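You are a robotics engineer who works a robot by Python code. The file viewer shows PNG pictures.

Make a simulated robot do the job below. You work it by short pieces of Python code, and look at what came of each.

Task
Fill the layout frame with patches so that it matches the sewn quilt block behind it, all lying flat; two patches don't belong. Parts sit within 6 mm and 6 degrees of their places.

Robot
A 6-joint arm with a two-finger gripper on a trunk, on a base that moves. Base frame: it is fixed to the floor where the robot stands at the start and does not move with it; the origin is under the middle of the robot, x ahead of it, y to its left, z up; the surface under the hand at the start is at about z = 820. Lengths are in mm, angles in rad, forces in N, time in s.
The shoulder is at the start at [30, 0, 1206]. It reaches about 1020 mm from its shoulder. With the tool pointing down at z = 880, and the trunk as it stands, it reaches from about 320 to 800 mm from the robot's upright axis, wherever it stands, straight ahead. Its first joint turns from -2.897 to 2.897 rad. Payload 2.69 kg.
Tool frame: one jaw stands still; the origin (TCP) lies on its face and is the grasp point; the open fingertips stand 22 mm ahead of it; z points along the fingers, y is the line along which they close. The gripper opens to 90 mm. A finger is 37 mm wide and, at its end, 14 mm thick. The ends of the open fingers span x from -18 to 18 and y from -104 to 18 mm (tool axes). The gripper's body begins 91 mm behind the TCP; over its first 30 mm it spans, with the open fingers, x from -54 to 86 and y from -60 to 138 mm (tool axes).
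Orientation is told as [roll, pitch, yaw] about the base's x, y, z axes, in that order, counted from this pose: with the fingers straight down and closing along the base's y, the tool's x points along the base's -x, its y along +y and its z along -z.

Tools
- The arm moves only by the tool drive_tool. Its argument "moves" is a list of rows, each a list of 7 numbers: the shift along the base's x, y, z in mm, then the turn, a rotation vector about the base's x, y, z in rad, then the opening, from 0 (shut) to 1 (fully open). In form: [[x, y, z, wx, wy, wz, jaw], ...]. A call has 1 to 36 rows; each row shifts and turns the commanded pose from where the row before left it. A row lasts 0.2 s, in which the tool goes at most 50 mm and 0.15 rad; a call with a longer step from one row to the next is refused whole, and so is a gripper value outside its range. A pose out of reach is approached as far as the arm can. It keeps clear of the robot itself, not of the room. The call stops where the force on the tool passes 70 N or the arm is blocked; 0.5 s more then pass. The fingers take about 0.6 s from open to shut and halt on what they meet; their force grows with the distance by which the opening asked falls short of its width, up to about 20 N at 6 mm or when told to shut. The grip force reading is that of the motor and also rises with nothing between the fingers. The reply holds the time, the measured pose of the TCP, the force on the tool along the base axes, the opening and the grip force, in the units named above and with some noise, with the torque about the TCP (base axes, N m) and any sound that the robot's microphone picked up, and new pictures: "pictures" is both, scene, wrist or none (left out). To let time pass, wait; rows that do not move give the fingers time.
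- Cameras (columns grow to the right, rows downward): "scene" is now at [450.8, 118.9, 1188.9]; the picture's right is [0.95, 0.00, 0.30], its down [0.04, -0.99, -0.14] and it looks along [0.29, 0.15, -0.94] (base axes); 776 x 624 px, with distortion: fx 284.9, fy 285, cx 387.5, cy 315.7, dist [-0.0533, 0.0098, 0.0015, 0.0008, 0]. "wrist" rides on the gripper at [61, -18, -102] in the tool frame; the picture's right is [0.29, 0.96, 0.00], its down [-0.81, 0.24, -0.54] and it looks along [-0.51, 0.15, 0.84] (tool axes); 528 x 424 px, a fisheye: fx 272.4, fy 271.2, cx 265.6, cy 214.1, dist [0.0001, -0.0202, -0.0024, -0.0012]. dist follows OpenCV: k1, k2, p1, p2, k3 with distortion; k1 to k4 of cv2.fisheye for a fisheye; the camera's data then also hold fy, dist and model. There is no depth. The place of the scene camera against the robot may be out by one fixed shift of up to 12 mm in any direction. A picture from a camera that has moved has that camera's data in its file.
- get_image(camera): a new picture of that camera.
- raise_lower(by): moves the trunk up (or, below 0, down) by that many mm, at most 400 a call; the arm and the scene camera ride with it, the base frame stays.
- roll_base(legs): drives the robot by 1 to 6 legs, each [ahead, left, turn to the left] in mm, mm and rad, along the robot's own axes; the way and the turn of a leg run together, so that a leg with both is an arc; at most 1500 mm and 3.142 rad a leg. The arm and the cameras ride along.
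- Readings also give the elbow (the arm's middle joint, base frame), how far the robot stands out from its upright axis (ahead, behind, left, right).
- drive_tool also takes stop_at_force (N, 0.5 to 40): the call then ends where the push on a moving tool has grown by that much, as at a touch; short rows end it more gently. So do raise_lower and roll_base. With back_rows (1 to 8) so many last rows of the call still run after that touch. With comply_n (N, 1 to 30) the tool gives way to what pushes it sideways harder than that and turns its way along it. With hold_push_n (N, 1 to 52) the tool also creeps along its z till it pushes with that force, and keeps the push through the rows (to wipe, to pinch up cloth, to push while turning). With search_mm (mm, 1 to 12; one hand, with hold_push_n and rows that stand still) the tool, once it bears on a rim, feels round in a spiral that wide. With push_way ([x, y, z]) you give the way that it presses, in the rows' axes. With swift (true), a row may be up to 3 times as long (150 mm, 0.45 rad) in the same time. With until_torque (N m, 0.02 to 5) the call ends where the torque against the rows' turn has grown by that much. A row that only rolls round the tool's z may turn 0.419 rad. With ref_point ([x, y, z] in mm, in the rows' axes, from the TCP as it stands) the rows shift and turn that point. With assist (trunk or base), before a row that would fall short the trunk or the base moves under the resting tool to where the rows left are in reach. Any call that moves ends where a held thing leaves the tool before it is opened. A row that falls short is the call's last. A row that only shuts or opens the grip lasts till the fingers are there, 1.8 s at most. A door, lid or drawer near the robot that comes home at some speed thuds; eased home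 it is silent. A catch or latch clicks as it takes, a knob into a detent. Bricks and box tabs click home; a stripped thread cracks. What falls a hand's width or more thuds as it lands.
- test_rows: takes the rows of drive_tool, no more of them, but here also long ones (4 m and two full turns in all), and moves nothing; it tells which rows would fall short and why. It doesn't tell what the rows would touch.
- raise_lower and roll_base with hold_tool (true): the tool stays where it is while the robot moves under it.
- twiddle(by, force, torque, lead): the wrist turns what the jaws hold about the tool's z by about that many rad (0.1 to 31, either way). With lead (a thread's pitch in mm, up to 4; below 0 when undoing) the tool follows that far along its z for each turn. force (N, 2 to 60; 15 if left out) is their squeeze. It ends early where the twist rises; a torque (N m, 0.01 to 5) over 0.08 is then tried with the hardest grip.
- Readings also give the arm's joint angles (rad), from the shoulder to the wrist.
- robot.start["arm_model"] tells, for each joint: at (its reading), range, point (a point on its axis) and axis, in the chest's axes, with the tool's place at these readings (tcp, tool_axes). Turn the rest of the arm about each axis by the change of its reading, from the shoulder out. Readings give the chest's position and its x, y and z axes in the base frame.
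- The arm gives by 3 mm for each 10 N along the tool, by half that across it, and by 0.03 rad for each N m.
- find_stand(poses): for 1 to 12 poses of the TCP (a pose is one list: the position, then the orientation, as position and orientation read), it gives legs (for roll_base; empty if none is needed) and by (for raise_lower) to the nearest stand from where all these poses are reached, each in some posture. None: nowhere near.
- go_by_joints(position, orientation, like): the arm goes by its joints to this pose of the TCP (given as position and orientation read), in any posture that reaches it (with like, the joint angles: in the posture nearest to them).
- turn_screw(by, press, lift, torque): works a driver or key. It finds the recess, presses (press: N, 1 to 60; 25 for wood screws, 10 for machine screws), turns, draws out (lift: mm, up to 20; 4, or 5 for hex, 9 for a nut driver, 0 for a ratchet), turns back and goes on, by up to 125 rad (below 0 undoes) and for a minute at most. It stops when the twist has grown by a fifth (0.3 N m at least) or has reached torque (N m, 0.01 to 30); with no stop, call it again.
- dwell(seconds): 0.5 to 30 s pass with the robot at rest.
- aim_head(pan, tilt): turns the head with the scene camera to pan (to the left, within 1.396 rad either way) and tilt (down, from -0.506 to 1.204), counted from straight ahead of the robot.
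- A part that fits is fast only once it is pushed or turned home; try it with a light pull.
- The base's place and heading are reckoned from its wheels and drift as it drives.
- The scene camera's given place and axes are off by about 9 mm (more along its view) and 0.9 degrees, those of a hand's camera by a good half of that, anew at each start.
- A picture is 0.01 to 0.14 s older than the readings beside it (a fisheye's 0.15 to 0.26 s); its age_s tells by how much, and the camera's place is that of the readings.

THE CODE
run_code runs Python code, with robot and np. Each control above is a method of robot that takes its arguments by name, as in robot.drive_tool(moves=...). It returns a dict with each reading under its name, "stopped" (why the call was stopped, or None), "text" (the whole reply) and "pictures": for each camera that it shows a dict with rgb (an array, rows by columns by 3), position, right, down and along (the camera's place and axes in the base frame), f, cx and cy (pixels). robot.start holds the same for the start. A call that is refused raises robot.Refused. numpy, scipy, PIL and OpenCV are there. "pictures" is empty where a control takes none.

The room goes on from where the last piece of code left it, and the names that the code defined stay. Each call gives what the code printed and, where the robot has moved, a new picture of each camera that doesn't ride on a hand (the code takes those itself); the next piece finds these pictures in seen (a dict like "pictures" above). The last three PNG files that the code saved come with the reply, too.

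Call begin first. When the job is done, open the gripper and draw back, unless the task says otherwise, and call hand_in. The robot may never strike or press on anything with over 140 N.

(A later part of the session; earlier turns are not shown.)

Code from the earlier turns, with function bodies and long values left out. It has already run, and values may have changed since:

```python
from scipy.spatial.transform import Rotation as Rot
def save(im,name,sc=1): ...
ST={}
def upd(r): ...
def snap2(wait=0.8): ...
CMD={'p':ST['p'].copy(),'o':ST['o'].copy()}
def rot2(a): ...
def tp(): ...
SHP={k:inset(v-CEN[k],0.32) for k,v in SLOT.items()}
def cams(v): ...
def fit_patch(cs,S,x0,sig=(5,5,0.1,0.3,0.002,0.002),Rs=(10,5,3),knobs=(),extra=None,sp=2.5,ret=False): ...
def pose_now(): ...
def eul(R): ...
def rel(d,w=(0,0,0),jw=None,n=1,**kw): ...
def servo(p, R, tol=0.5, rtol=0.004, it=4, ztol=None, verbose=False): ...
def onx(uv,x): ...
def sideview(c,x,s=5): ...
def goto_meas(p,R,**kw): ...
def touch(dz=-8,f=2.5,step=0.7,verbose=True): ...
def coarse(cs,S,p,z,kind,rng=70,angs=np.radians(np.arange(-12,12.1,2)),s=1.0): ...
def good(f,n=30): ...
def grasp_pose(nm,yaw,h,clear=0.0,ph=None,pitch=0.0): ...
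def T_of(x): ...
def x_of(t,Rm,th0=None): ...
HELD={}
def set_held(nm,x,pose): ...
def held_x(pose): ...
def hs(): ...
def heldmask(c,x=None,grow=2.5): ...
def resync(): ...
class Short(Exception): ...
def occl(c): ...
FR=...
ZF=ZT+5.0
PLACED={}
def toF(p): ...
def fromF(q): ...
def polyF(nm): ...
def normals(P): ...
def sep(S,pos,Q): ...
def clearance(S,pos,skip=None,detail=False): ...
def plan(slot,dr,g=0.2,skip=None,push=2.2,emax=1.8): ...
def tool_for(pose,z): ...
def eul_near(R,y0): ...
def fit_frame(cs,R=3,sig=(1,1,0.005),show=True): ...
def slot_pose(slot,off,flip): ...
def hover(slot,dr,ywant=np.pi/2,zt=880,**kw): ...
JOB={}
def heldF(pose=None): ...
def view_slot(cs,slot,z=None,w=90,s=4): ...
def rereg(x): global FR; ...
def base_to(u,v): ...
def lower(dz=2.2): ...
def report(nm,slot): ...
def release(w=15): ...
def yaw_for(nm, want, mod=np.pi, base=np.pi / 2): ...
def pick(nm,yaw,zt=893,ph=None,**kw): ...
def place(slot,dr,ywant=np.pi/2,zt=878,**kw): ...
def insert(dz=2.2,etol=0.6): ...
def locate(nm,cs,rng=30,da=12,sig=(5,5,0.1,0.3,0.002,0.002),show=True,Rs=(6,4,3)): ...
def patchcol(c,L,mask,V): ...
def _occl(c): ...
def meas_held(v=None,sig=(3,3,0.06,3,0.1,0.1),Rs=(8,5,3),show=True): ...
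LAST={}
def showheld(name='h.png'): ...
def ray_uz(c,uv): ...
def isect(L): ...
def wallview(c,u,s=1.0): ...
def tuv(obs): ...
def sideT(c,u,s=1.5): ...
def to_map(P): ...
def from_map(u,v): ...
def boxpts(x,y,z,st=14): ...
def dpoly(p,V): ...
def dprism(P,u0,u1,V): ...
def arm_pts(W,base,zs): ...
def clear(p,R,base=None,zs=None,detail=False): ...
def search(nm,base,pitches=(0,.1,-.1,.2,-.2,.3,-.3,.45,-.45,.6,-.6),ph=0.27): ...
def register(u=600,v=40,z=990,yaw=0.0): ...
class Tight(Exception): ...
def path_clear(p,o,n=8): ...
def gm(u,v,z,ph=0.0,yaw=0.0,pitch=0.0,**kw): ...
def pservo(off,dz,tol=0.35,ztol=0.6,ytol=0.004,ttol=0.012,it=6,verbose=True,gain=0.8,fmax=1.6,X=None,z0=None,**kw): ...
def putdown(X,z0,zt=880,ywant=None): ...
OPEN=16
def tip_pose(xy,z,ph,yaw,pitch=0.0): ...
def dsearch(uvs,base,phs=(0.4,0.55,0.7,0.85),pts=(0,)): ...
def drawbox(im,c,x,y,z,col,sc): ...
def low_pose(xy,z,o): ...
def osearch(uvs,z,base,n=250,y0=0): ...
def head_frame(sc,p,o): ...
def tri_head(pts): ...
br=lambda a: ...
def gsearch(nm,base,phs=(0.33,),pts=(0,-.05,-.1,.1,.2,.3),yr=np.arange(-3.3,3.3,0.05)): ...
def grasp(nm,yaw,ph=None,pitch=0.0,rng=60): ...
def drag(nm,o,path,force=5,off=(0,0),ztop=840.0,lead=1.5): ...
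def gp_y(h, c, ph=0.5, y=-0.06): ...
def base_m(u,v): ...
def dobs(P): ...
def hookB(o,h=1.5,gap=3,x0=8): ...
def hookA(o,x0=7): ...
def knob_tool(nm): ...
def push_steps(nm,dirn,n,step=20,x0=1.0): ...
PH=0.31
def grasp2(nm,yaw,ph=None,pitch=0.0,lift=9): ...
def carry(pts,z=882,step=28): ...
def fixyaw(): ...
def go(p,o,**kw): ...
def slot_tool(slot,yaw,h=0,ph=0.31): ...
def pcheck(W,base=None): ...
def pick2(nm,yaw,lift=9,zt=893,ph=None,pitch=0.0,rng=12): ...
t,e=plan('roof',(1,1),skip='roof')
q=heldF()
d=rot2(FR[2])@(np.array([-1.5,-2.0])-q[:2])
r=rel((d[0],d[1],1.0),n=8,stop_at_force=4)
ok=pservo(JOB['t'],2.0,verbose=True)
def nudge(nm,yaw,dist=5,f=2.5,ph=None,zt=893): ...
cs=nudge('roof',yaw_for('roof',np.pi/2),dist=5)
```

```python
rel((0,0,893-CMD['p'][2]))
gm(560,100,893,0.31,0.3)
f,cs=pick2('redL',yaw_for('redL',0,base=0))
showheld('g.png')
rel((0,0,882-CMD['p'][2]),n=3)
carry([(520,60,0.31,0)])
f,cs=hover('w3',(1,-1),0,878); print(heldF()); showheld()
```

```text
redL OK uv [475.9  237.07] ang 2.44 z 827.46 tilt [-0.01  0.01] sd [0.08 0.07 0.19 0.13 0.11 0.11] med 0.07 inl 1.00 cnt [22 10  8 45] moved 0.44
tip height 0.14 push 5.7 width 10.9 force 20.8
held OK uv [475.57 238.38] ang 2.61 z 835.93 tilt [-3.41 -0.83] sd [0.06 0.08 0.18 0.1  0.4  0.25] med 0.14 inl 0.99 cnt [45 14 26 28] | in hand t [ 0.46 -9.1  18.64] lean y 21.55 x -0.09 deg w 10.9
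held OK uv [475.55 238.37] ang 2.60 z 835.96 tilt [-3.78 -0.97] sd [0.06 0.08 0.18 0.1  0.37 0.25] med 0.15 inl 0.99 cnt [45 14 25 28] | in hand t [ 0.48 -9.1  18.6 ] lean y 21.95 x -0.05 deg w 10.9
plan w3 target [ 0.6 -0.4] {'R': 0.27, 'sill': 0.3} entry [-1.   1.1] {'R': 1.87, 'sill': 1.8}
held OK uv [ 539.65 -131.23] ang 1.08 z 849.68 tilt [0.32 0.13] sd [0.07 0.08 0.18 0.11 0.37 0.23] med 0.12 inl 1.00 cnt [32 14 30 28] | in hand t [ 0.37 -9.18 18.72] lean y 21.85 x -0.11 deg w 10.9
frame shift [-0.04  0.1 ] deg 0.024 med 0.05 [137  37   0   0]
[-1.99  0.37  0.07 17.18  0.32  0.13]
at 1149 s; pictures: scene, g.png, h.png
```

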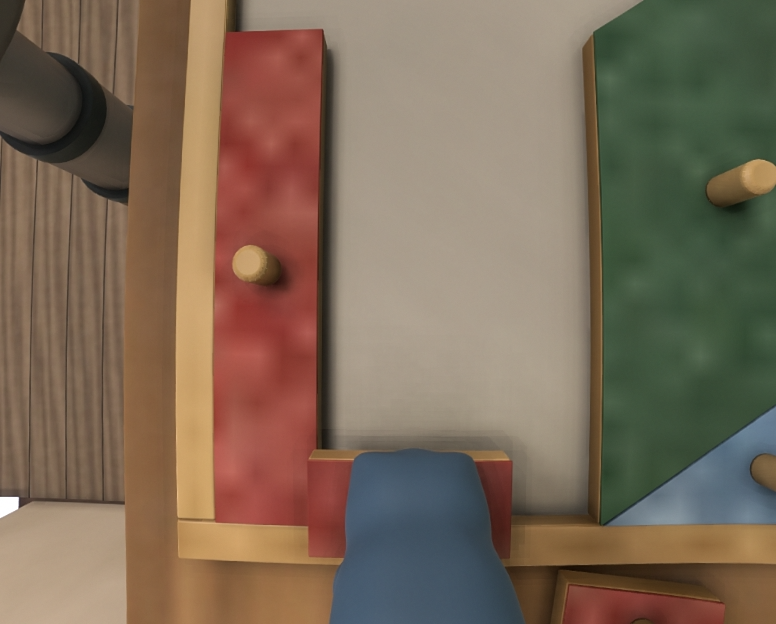

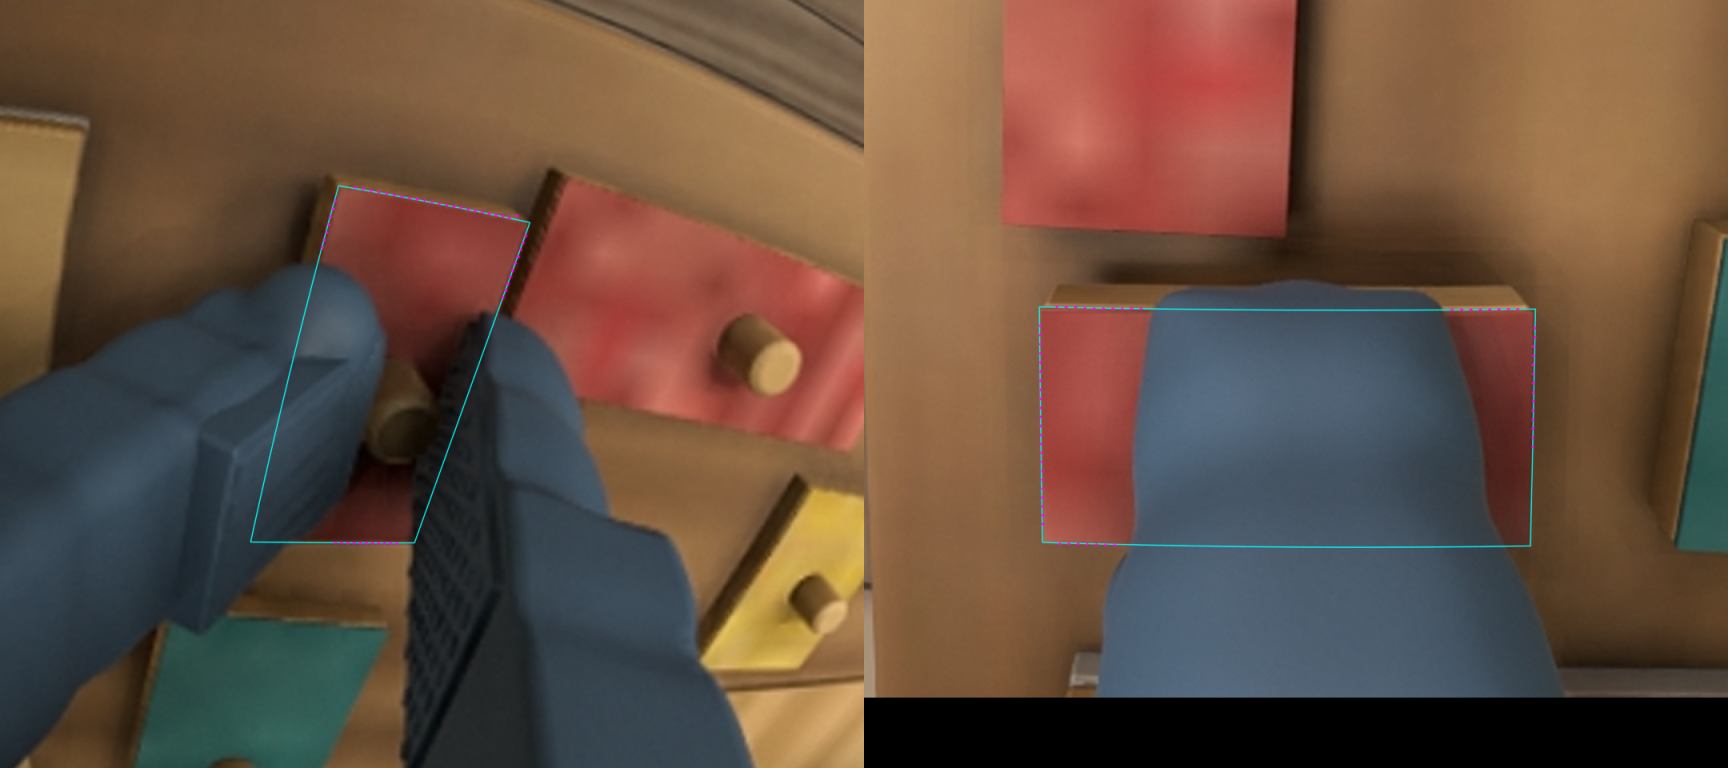

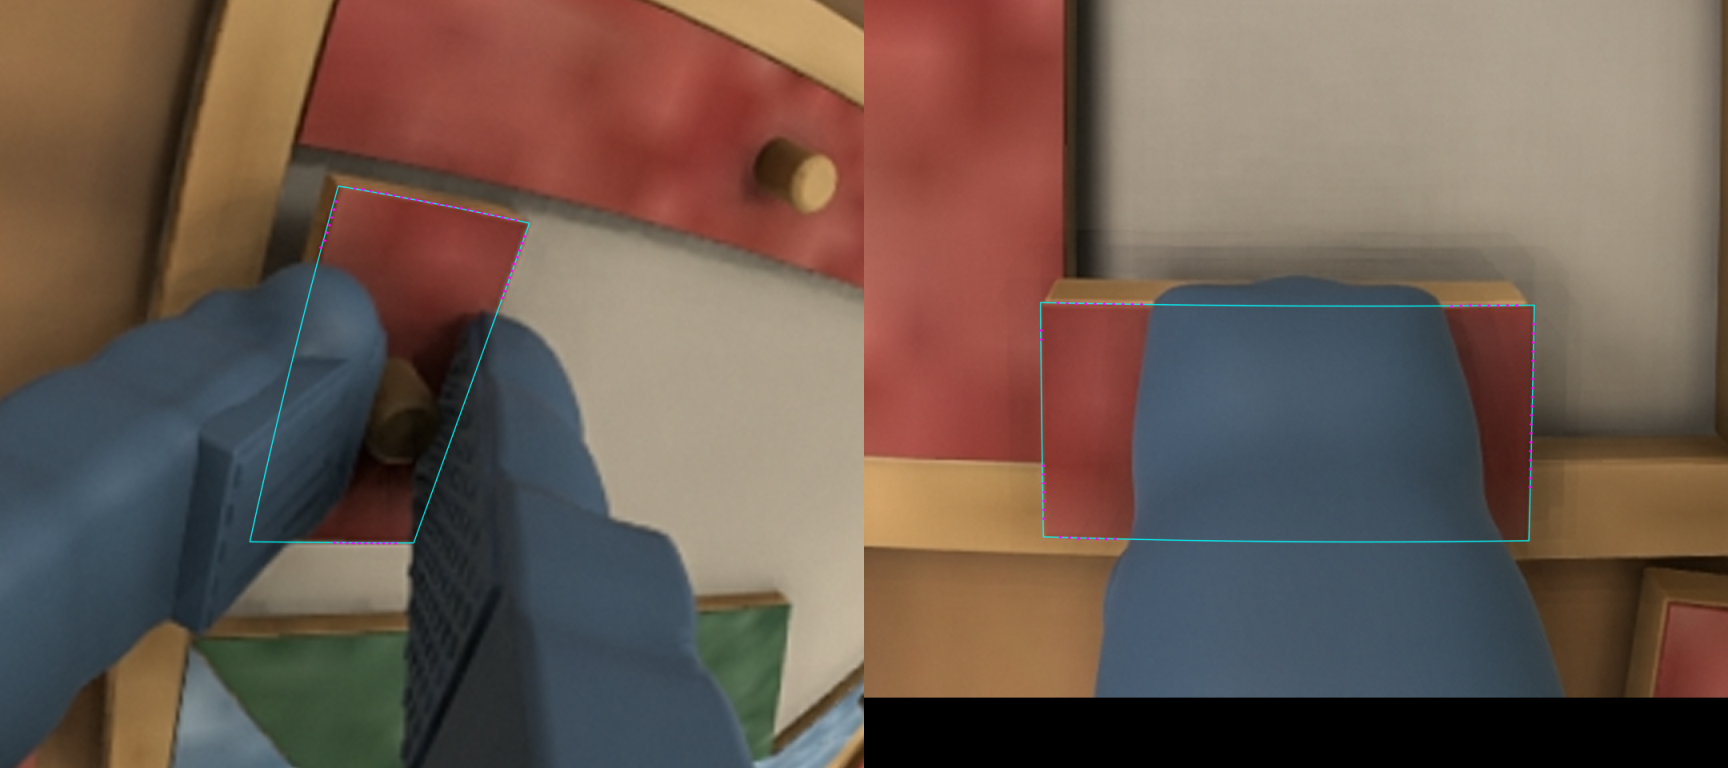

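```python
JOB['t']=np.array([0.5,-1.1]); JOB['e']=np.array([-1.3,1.5])
f,cs=insert()
locate('long2',cs,0); report('long2','sill')
save(view_slot(cs,'w3'),'a.png')
```

```text
entry [-1.28  1.61  0.06 10.27  0.32  0.14]
down  [-1.15  2.59  0.07  2.66  0.33  0.15]
home  True [ 0.72 -1.15  0.04  1.83  0.38  0.11] [1.43, 1.64, 0.6]
open 14.8 [-0.04, 0.39, 0.87] [ 0.7  -1.57  0.04  2.55  0.45  0.18]
redL OK uv [ 537.96 -133.95] ang 0.83 z 832.89 tilt [-1.58 -0.73] sd [0.11 0.07 0.21 0.22 0.78 0.51] med 0.20 inl 0.98 cnt [15  9  9 46] moved 0.22
frame shift [-0.09  0.13] deg 0.015 med 0.07 [142  44   0   0]
>> w3 off [ 0.69 -1.37] deg -0.19 {'R': 0.08, 'sill': -0.72}
long2 OK uv [485.15 -54.61] ang 1.02 z 832.45 tilt [-0.1  -0.05] sd [0.04 0.1  0.04 0.08 0.07 0.1 ] med 0.23 inl 1.00 cnt [150  30 149  30] moved 0.62
>> sill off [ 0.43 -0.77] deg 0.01 {'R': 0.44, 'B': 0.03, 'w3': -0.03}
at 1165 s; pictures: scene, a.png
```

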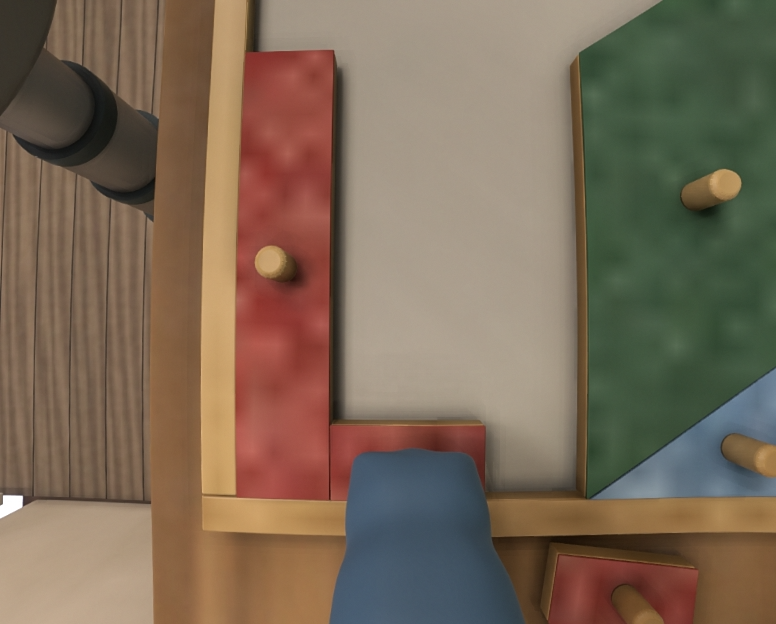

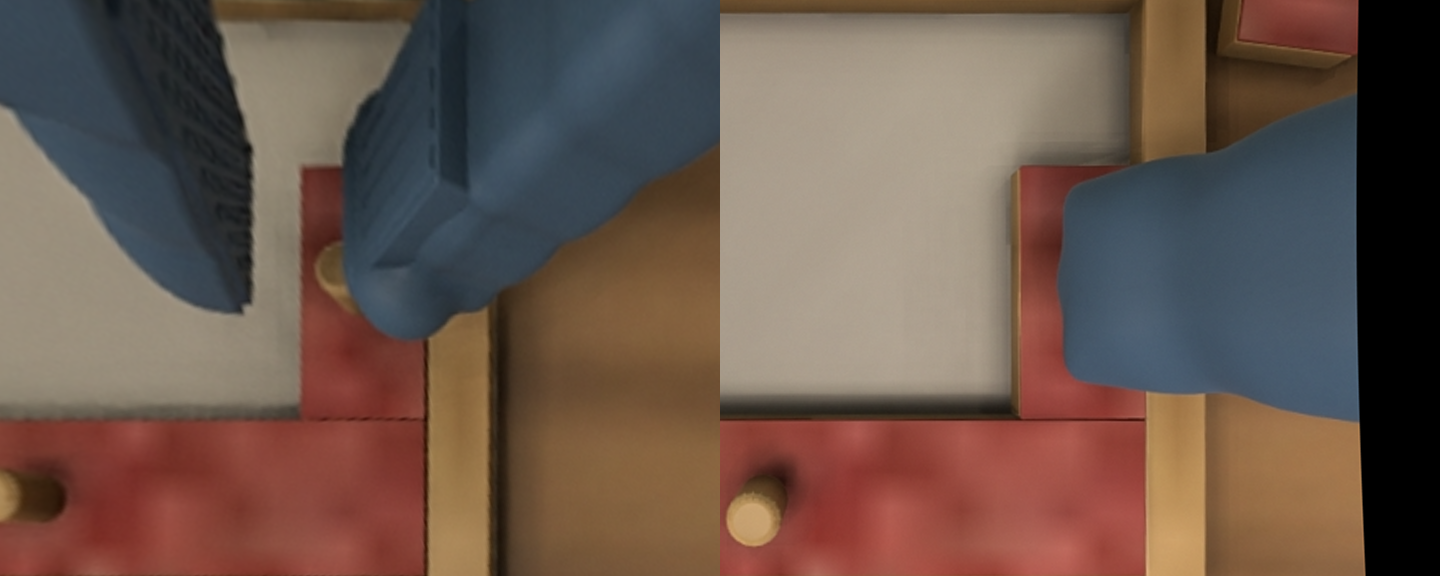

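```python
rel((0,0,893-CMD['p'][2]))
gm(680,0,893,0.31,1.0)
f,cs=pick2('yelF',yaw_for('yelF',np.pi/2))
showheld('g.png')
rel((0,0,882-CMD['p'][2]),n=3)
carry([(640,-20,0.31,1.57)])
f,cs=hover('y2',(1,-1),np.pi/2,878); print(heldF()); showheld()
```

```text
yelF OK uv [818.43 130.96] ang 0.90 z 827.24 tilt [ 0.01 -0.01] sd [0.09 0.07 0.2  0.16 0.11 0.11] med 0.12 inl 0.92 cnt [22 40  5 18] moved 0.23
tip height 0.21 push 4.3 width 10.6 force 20.5
held OK uv [814.59 129.81] ang 0.63 z 834.61 tilt [8.92 2.69] sd [0.21 0.15 0.23 0.4  1.26 0.66] med 0.20 inl 0.80 cnt [ 5 40  0 10] | in hand t [ 0.73 -7.62 20.39] lean y 16.95 x 9.70 deg w 10.6
held OK uv [814.42 129.75] ang 0.69 z 834.81 tilt [9.65 2.64] sd [0.21 0.15 0.22 0.4  1.23 0.61] med 0.12 inl 0.81 cnt [ 5 41  0 10] | in hand t [ 0.79 -7.39 20.25] lean y 17.17 x 10.45 deg w 10.6
plan y2 target [ 1.  -1.1] {'sill': 0.3, 'w3': 0.23} entry [-0.6  0.5] {'sill': 1.9, 'w3': 1.83}
held OK uv [540.65 -92.77] ang 1.22 z 848.28 tilt [-0.52 -0.59] sd [0.22 0.09 0.21 0.33 0.94 0.61] med 0.17 inl 0.81 cnt [ 5 42  0 10] | in hand t [ 0.8  -7.69 20.39] lean y 17.44 x 10.05 deg w 10.6
frame shift [-0.2   0.19] deg -0.020 med 0.06 [69 92  0  0]
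[-0.44  2.05  0.21 15.79 -0.52 -0.59]
at 1196 s; pictures: scene, g.png, h.png
```

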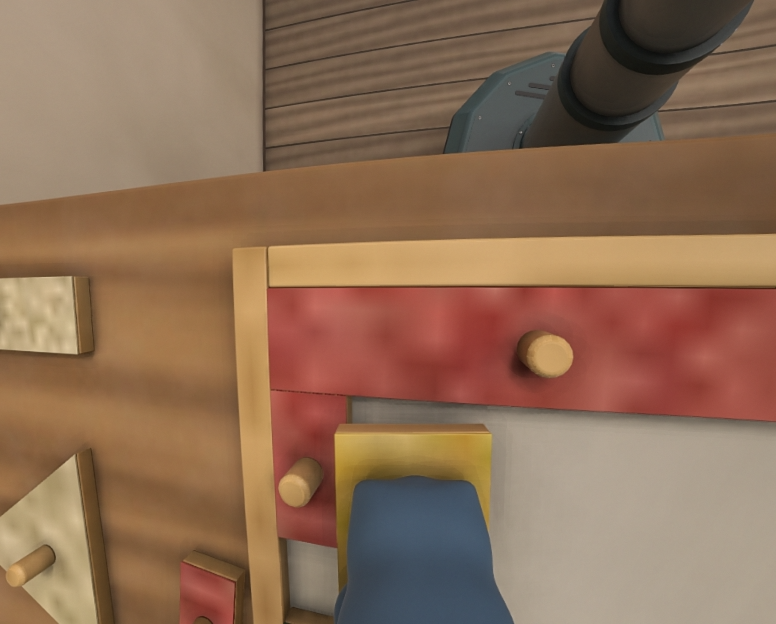

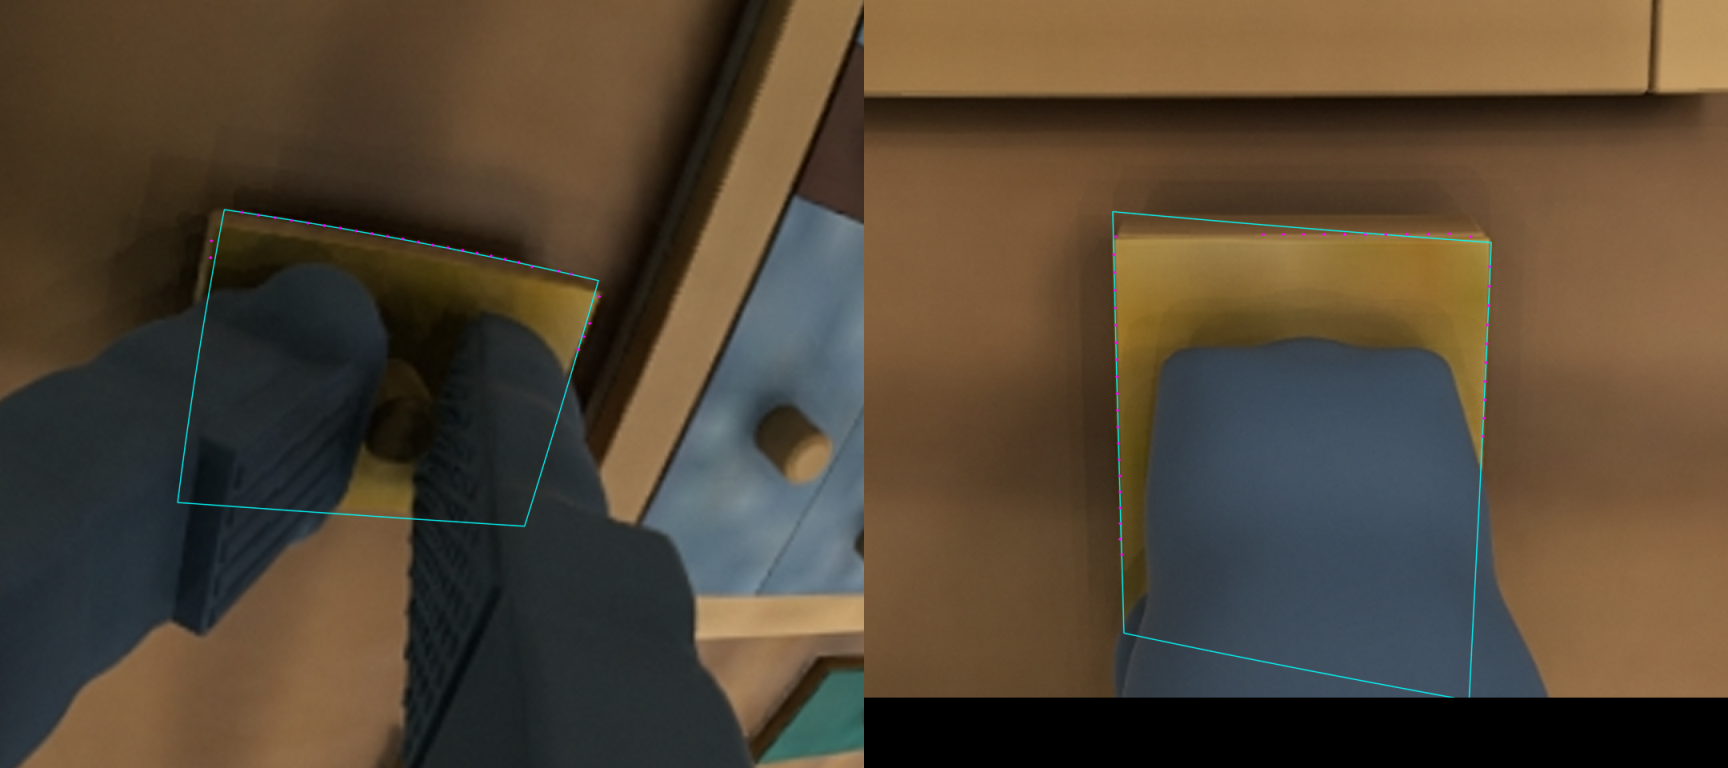

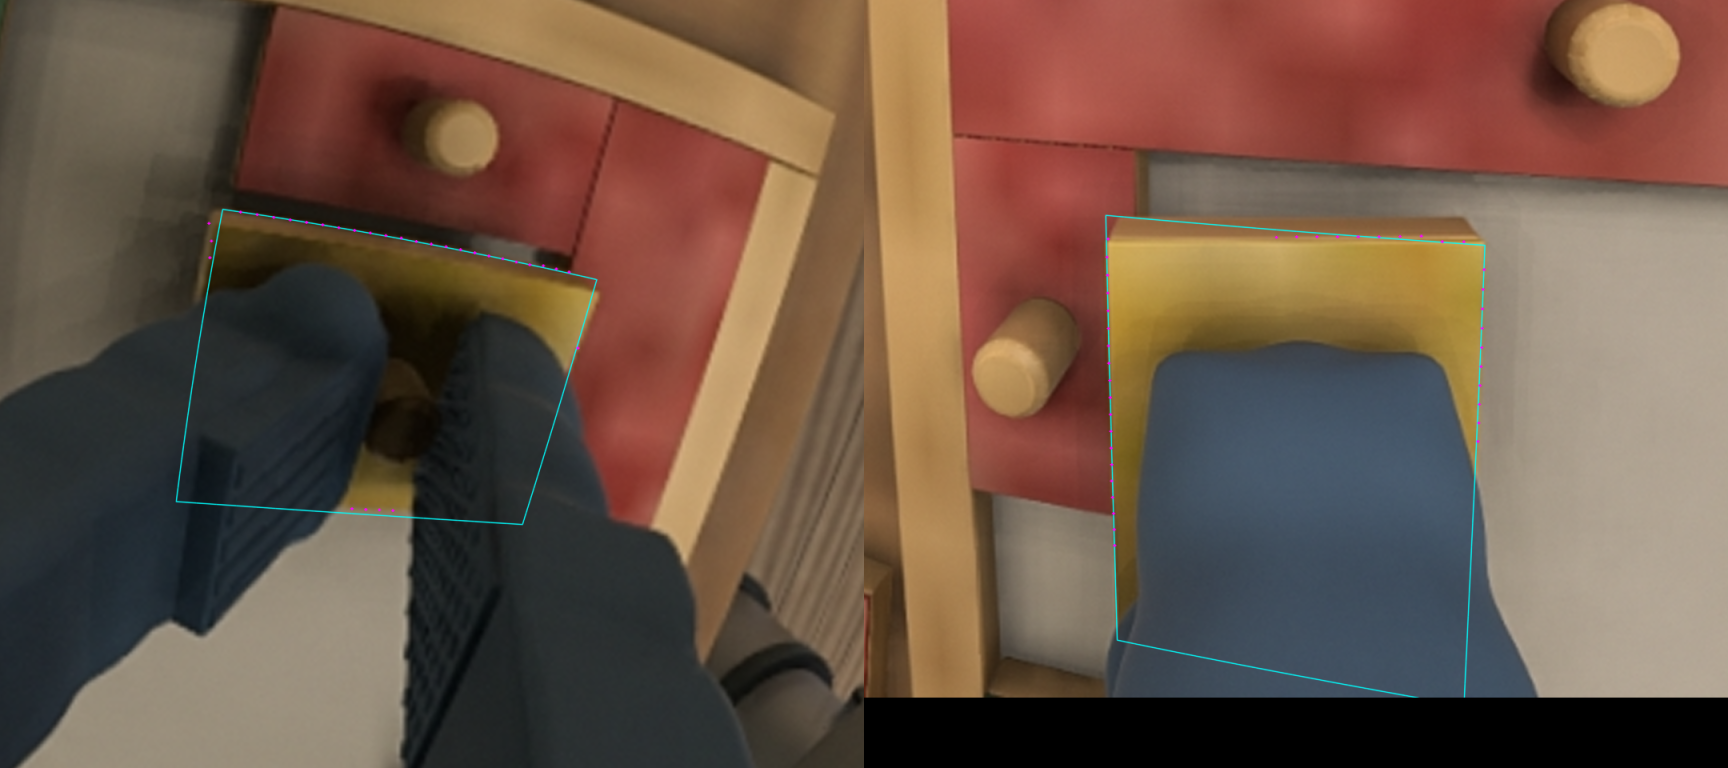

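```python
cs=LAST['cs']
L=cs[0]['L']; 
print('wrist column 200'); 
for y in range(92,112): print(y,L[y,205:210].mean(0).round(1))
L=cs[1]['L']
for y in range(420,440): print(y,L[y,400:405].mean(0).round(1))
```

```text
wrist column 200
92 [16.1  5.9 10.2]
93 [17.7  7.1 10.6]
94 [18.1  8.1 11.3]
95 [18.6  8.9 11.9]
96 [18.6  9.6 12.6]
97 [19.  10.5 12.6]
98 [18.9 11.6 12.5]
99 [19.4 12.4 12.9]
100 [19.6 13.  13.4]
101 [19.9 13.8 13.3]
102 [19.9 14.7 13.6]
103 [20.3 15.6 13.8]
104 [20.8 16.7 13.9]
105 [21.1 17.6 14.3]
106 [21.1 18.3 14.1]
107 [21.2 18.4 14.3]
108 [21.5 18.9 14.2]
109 [21.5 19.2 14.3]
110 [22.1 19.6 14.5]
111 [21.6 19.3 14.3]
420 [43.   2.3  7.6]
421 [42.9  2.2  8. ]
422 [42.6  2.3  9.5]
423 [42.4  4.6 13.9]
424 [44.4  8.2 20.4]
425 [43.3 10.7 24.9]
426 [43.6 11.7 26.5]
427 [44.5 12.  27. ]
428 [45.3 12.4 27.1]
429 [46.6 12.7 27.4]
430 [47.7 12.2 28.4]
431 [50.2 11.4 30.5]
432 [57.4  9.  33.4]
433 [60.4  7.1 37. ]
434 [68.7  4.2 39.3]
435 [73.3  2.8 39.5]
436 [70.8  2.7 39.1]
437 [70.5  2.3 38.3]
438 [69.5  2.5 38. ]
439 [68.7  2.2 38.2]
at 1196 s; pictures: none, as the robot has not moved
```

```python
_fit_patch0=fit_patch
def yelL_(c):
    if 'LY' not in c:
        L=c['L']; k=70/(np.maximum(L[...,0],8)+14)
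        c['LY']=np.stack([0.12*L[...,0],2.0*L[...,1]*k,0.5*L[...,2]*k],-1).astype(np.float32)
    d=dict(c); d['L']=c['LY']; return d
def fit_patch(cs,S,x0,**kw):
    if S is SHP['y1'] or S is SHP['y2']: cs=[yelL_(c) for c in cs]
    return _fit_patch0(cs,S,x0,**kw)
# reset in-hand guess to the usual one
n=HELD['R'][:,2]; print(hs())
HELD['R']=Rot.from_rotvec([0,np.radians(10.05),0]).as_matrix()@HELD['R']; print(hs())
if abs(HELD['R'][0,2])>0.2: HELD['R']=Rot.from_rotvec([0,-np.radians(20.1),0]).as_matrix()@HELD['R']; print(hs())
HELD['t']=np.array([0.3,-8.9,19.3])
f,cs=meas_held(sig=(2,2,0.04,1,0.04,0.04),Rs=(6,4,3)); showheld()
```

```text
in hand t [ 0.8  -7.69 20.39] lean y 17.44 x 10.05 deg
in hand t [ 0.8  -7.69 20.39] lean y 17.19 x 0.00 deg
held OK uv [541.42 -91.52] ang 1.59 z 848.39 tilt [-9.57 -3.28] sd [0.1  0.08 0.2  0.21 0.41 0.54] med 0.12 inl 0.91 cnt [22 37  3 15] | in hand t [-0.4  -8.34 19.85] lean y 17.82 x 0.17 deg w 10.6
at 1197 s; pictures: scene, h.png
```

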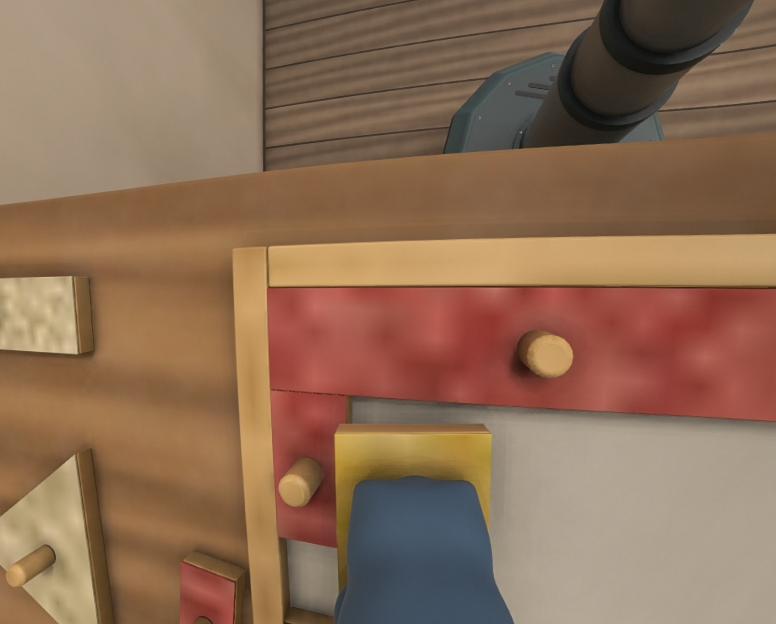

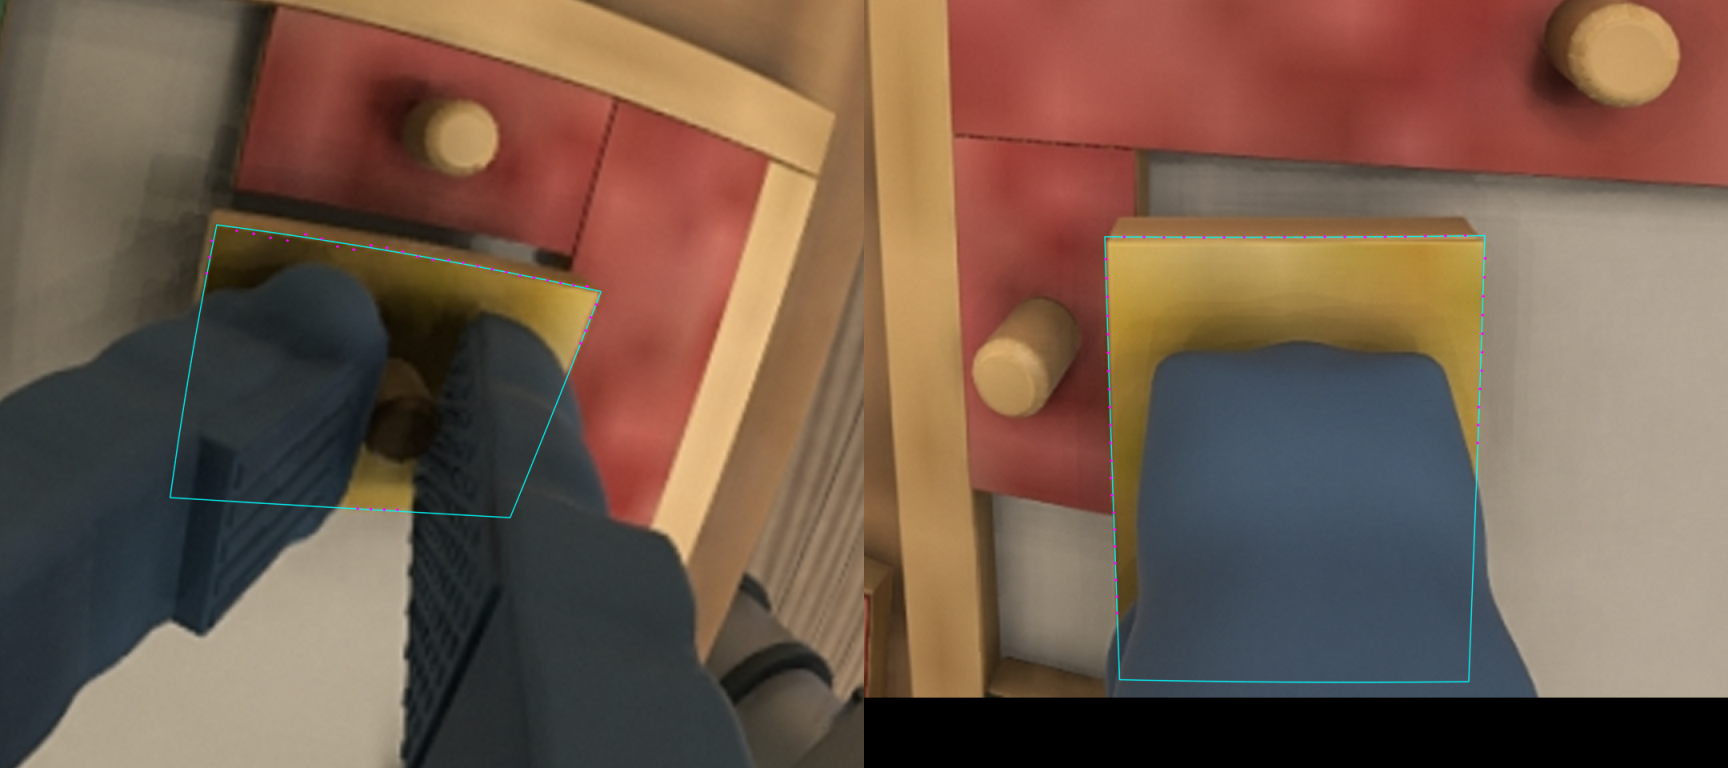

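```python
p,R=tool_for(slot_pose('y2',np.array([-1.0,1.0]),JOB['flip']),ZF+17); goto_meas(p,R,n=4)
f,cs=meas_held(sig=(1,1,0.02,1,0.03,0.03),Rs=(4,3)); assert f and abs(HELD['R'][0,2])<0.03; print(heldF())
JOB['e']=np.array([-1.0,1.0]); JOB['t']=np.array([0.9,-1.3])
f,cs=insert()
save(view_slot(cs,'y2'),'a.png')
```

```text
held OK uv [540.95 -92.64] ang 0.85 z 850.00 tilt [-0.02  0.01] sd [0.1  0.06 0.19 0.2  0.4  0.5 ] med 0.15 inl 0.93 cnt [21 40  3 15] | in hand t [-0.35 -8.36 19.83] lean y 17.94 x -0.07 deg w 10.6
[-0.56  2.35 -0.16 17.51 -0.02  0.01]
entry [-1.    1.43 -0.16  9.61 -0.02  0.02]
down  [-0.05  1.59 -0.14  2.81 -0.02  0.02]
home  True [ 0.85 -1.01 -0.16  2.3  -0.02  0.02] [-0.6, 0.2, -0.49]
open 15.8 [-0.15, -0.29, -0.27] [ 0.92 -1.22 -0.16  2.36  0.03  0.08]
yelF OK uv [539.03 -94.12] ang 0.74 z 832.73 tilt [-0.34  0.61] sd [0.13 0.08 0.27 0.34 0.59 0.8 ] med 0.15 inl 0.91 cnt [24 41  0 17] moved 1.42
frame shift [-0.08  0.13] deg -0.037 med 0.12 [83 89  0  0]
>> y2 off [0.89 0.41] deg -0.27 {'sill': 1.69, 'w3': 0.4}
at 1209 s; pictures: scene, a.png
```

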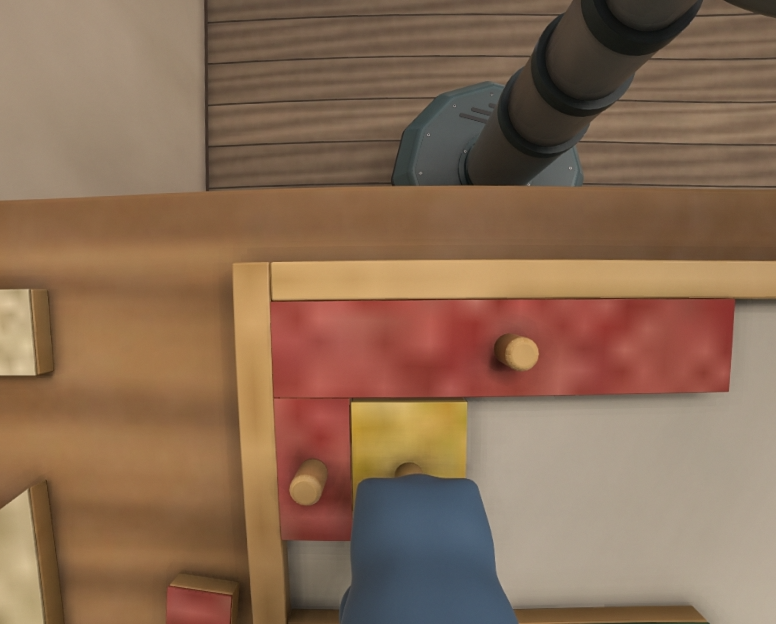

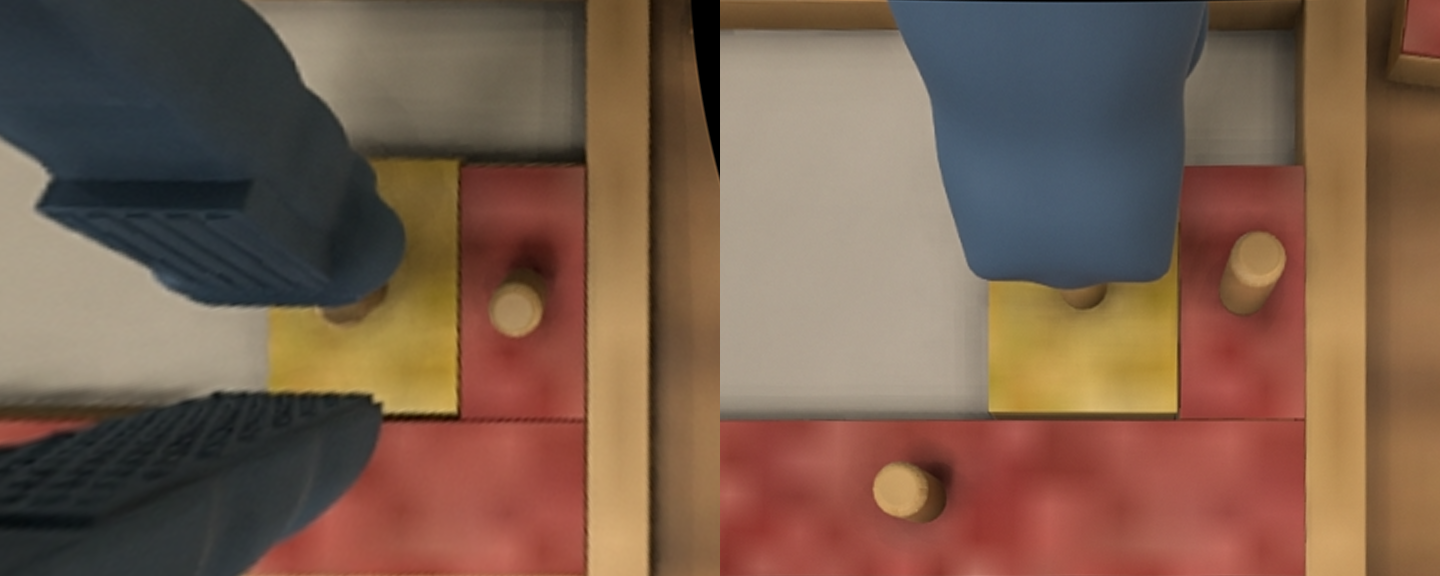

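```python
def pull(nm,yaw,dist=7,f=2.0,ph=None,zt=893):
    q,Q=tp(); p,R=grasp_pose(nm,yaw,26,1.5,ph); o=(PH if ph is None else ph,0,yaw)
    if np.linalg.norm((q-p)[:2])>8 or abs(CMD['o'][2]-yaw)>0.1:
        if CMD['p'][2]<zt-3: rel((0,0,zt-CMD['p'][2]))
        go(np.r_[p[:2],zt],o,jaw=OPEN/90)
    go(p,o); p,R=grasp_pose(nm,yaw,15,2.0,ph); goto_meas(p,R); servo(p,R,0.9,0.01,it=2)
    p,R=grasp_pose(nm,yaw,2,1.8,ph); r=goto_meas(p,R,n=3,stop_at_force=4); assert not r['stopped'],'hit'
    yh=np.array([-np.sin(yaw),np.cos(yaw),0]); n=int(dist/0.6); q0=pose_now()[0]
    r=rel(yh*dist,n=n,stop_at_force=f); upd(robot.dwell(seconds=0.5)); print('pull',bool(r['stopped']),ST['r']['mean force'],(pose_now()[0]-q0).round(2))
    rel(-yh*1.2,n=2); rel((0,0,6),n=2); rel((0,0,22))
    cs=cams(snap2()); locate(nm,cs,0,sig=(2,2,0.05,1.5,0.03,0.03),Rs=(5,3)); fit_frame(cs)
    for sl,k in PLACED.items():
        if k==nm: report(nm,sl)
    return cs
cs=pull('yelF',yaw_for('yelF',np.pi/2))
save(view_slot(cs,'y2'),'a.png')
```

```text
STOPPED stopped in row 10: the force on the tool changed by as much as was asked; the commanded pose now lies on the row's line, as far along as the tool got
pull True [2.26, 0.12, 0.5] [-3.93 -0.9  -0.14]
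yelF OK uv [537.56 -94.02] ang 0.63 z 832.99 tilt [ 0.26 -0.52] sd [0.11 0.07 0.23 0.3  0.58 0.66] med 0.19 inl 0.91 cnt [24 44  0 18] moved 1.47
frame shift [-0.16  0.17] deg -0.031 med 0.12 [83 88  0  0]
>> y2 off [ 0.76 -1.06] deg -0.38 {'sill': 0.18, 'w3': 0.46}
at 1220 s; pictures: scene, a.png
```

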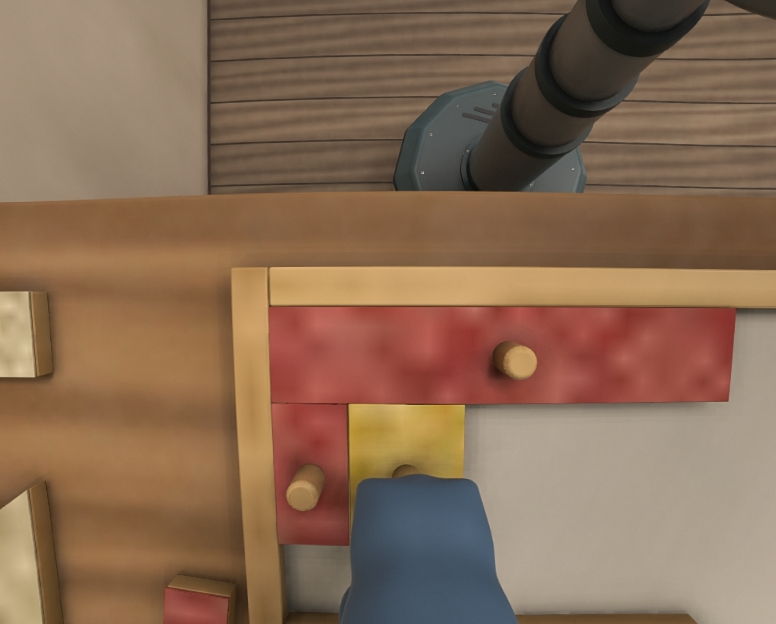

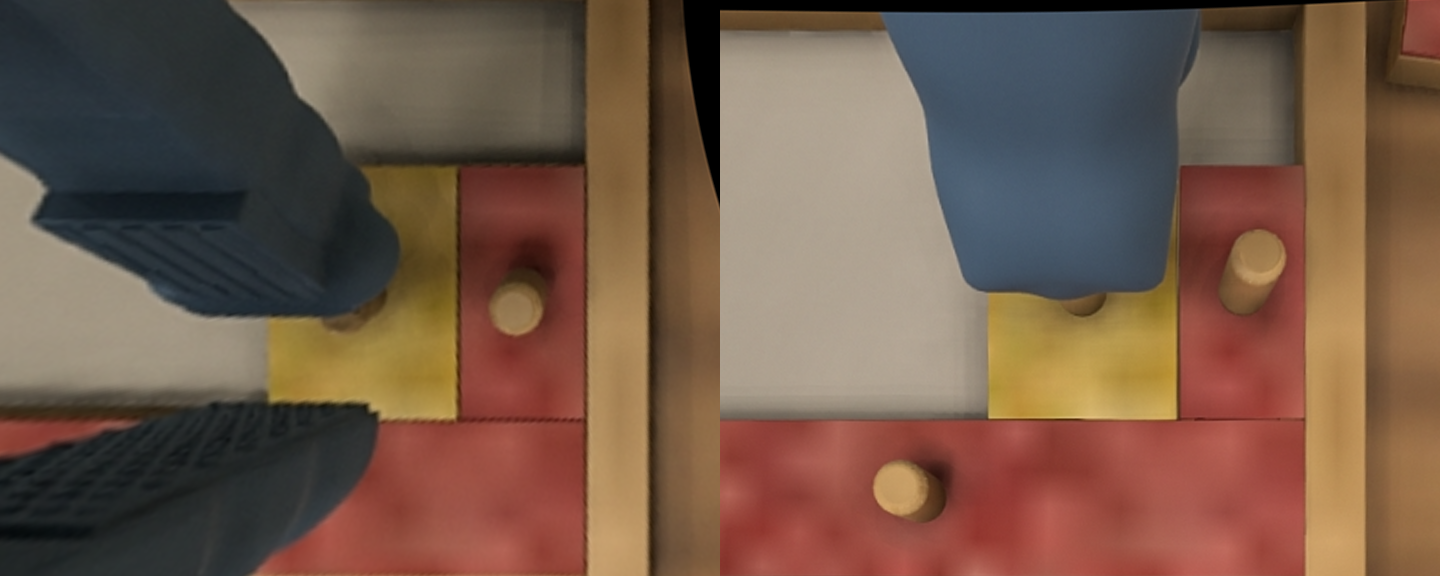

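```python
rel((0,0,893-CMD['p'][2]))
gm(520,40,893,0.31,0.6)
f,cs=pick2('red3',yaw_for('red3',0,base=np.pi/2))
showheld('g.png')
rel((0,0,882-CMD['p'][2]),n=3)
carry([(535,20,0.31,0.9)])
f,cs=hover('w2',(1,-1),np.pi/2,878); print(heldF()); showheld()
```

```text
red3 OK uv [499.29 124.37] ang 90.86 z 832.41 tilt [-0.01 -0.  ] sd [0.09 0.1  0.23 0.2  0.11 0.11] med 0.10 inl 1.00 cnt [ 5 15 14 35] moved 0.26
tip height 0.32 push 2.4 width 10.6 force 15.1
held OK uv [499.55 127.26] ang 90.70 z 841.39 tilt [-1.32 -0.08] sd [0.2  0.14 0.49 0.34 0.83 0.96] med 0.11 inl 1.00 cnt [ 0 10 23 15] | in hand t [-0.73 -8.89 19.22] lean y 19.29 x -0.11 deg w 10.6
held OK uv [499.54 127.27] ang 90.65 z 841.40 tilt [-1.29  0.14] sd [0.19 0.14 0.48 0.34 0.82 0.96] med 0.12 inl 1.00 cnt [ 0 10 23 15] | in hand t [-0.72 -8.86 19.22] lean y 19.20 x -0.34 deg w 10.6
plan w2 target [ 0.9 -1.2] {'sill': 0.21, 'y2': 0.29} entry [-0.6  0.4] {'sill': 1.81, 'y2': 1.8}
held OK uv [538.74 -53.37] ang 180.98 z 849.57 tilt [0.29 0.03] sd [0.17 0.19 0.46 0.32 0.91 0.78] med 0.10 inl 1.00 cnt [ 0 11 23 21] | in hand t [-0.77 -8.77 19.13] lean y 19.20 x -0.29 deg w 10.8
frame shift [-0.19  0.1 ] deg -0.012 med 0.09 [97 49  0  0]
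[ 0.14  0.83 -0.04 17.08  0.29  0.03]
at 1248 s; pictures: scene, g.png, h.png
```

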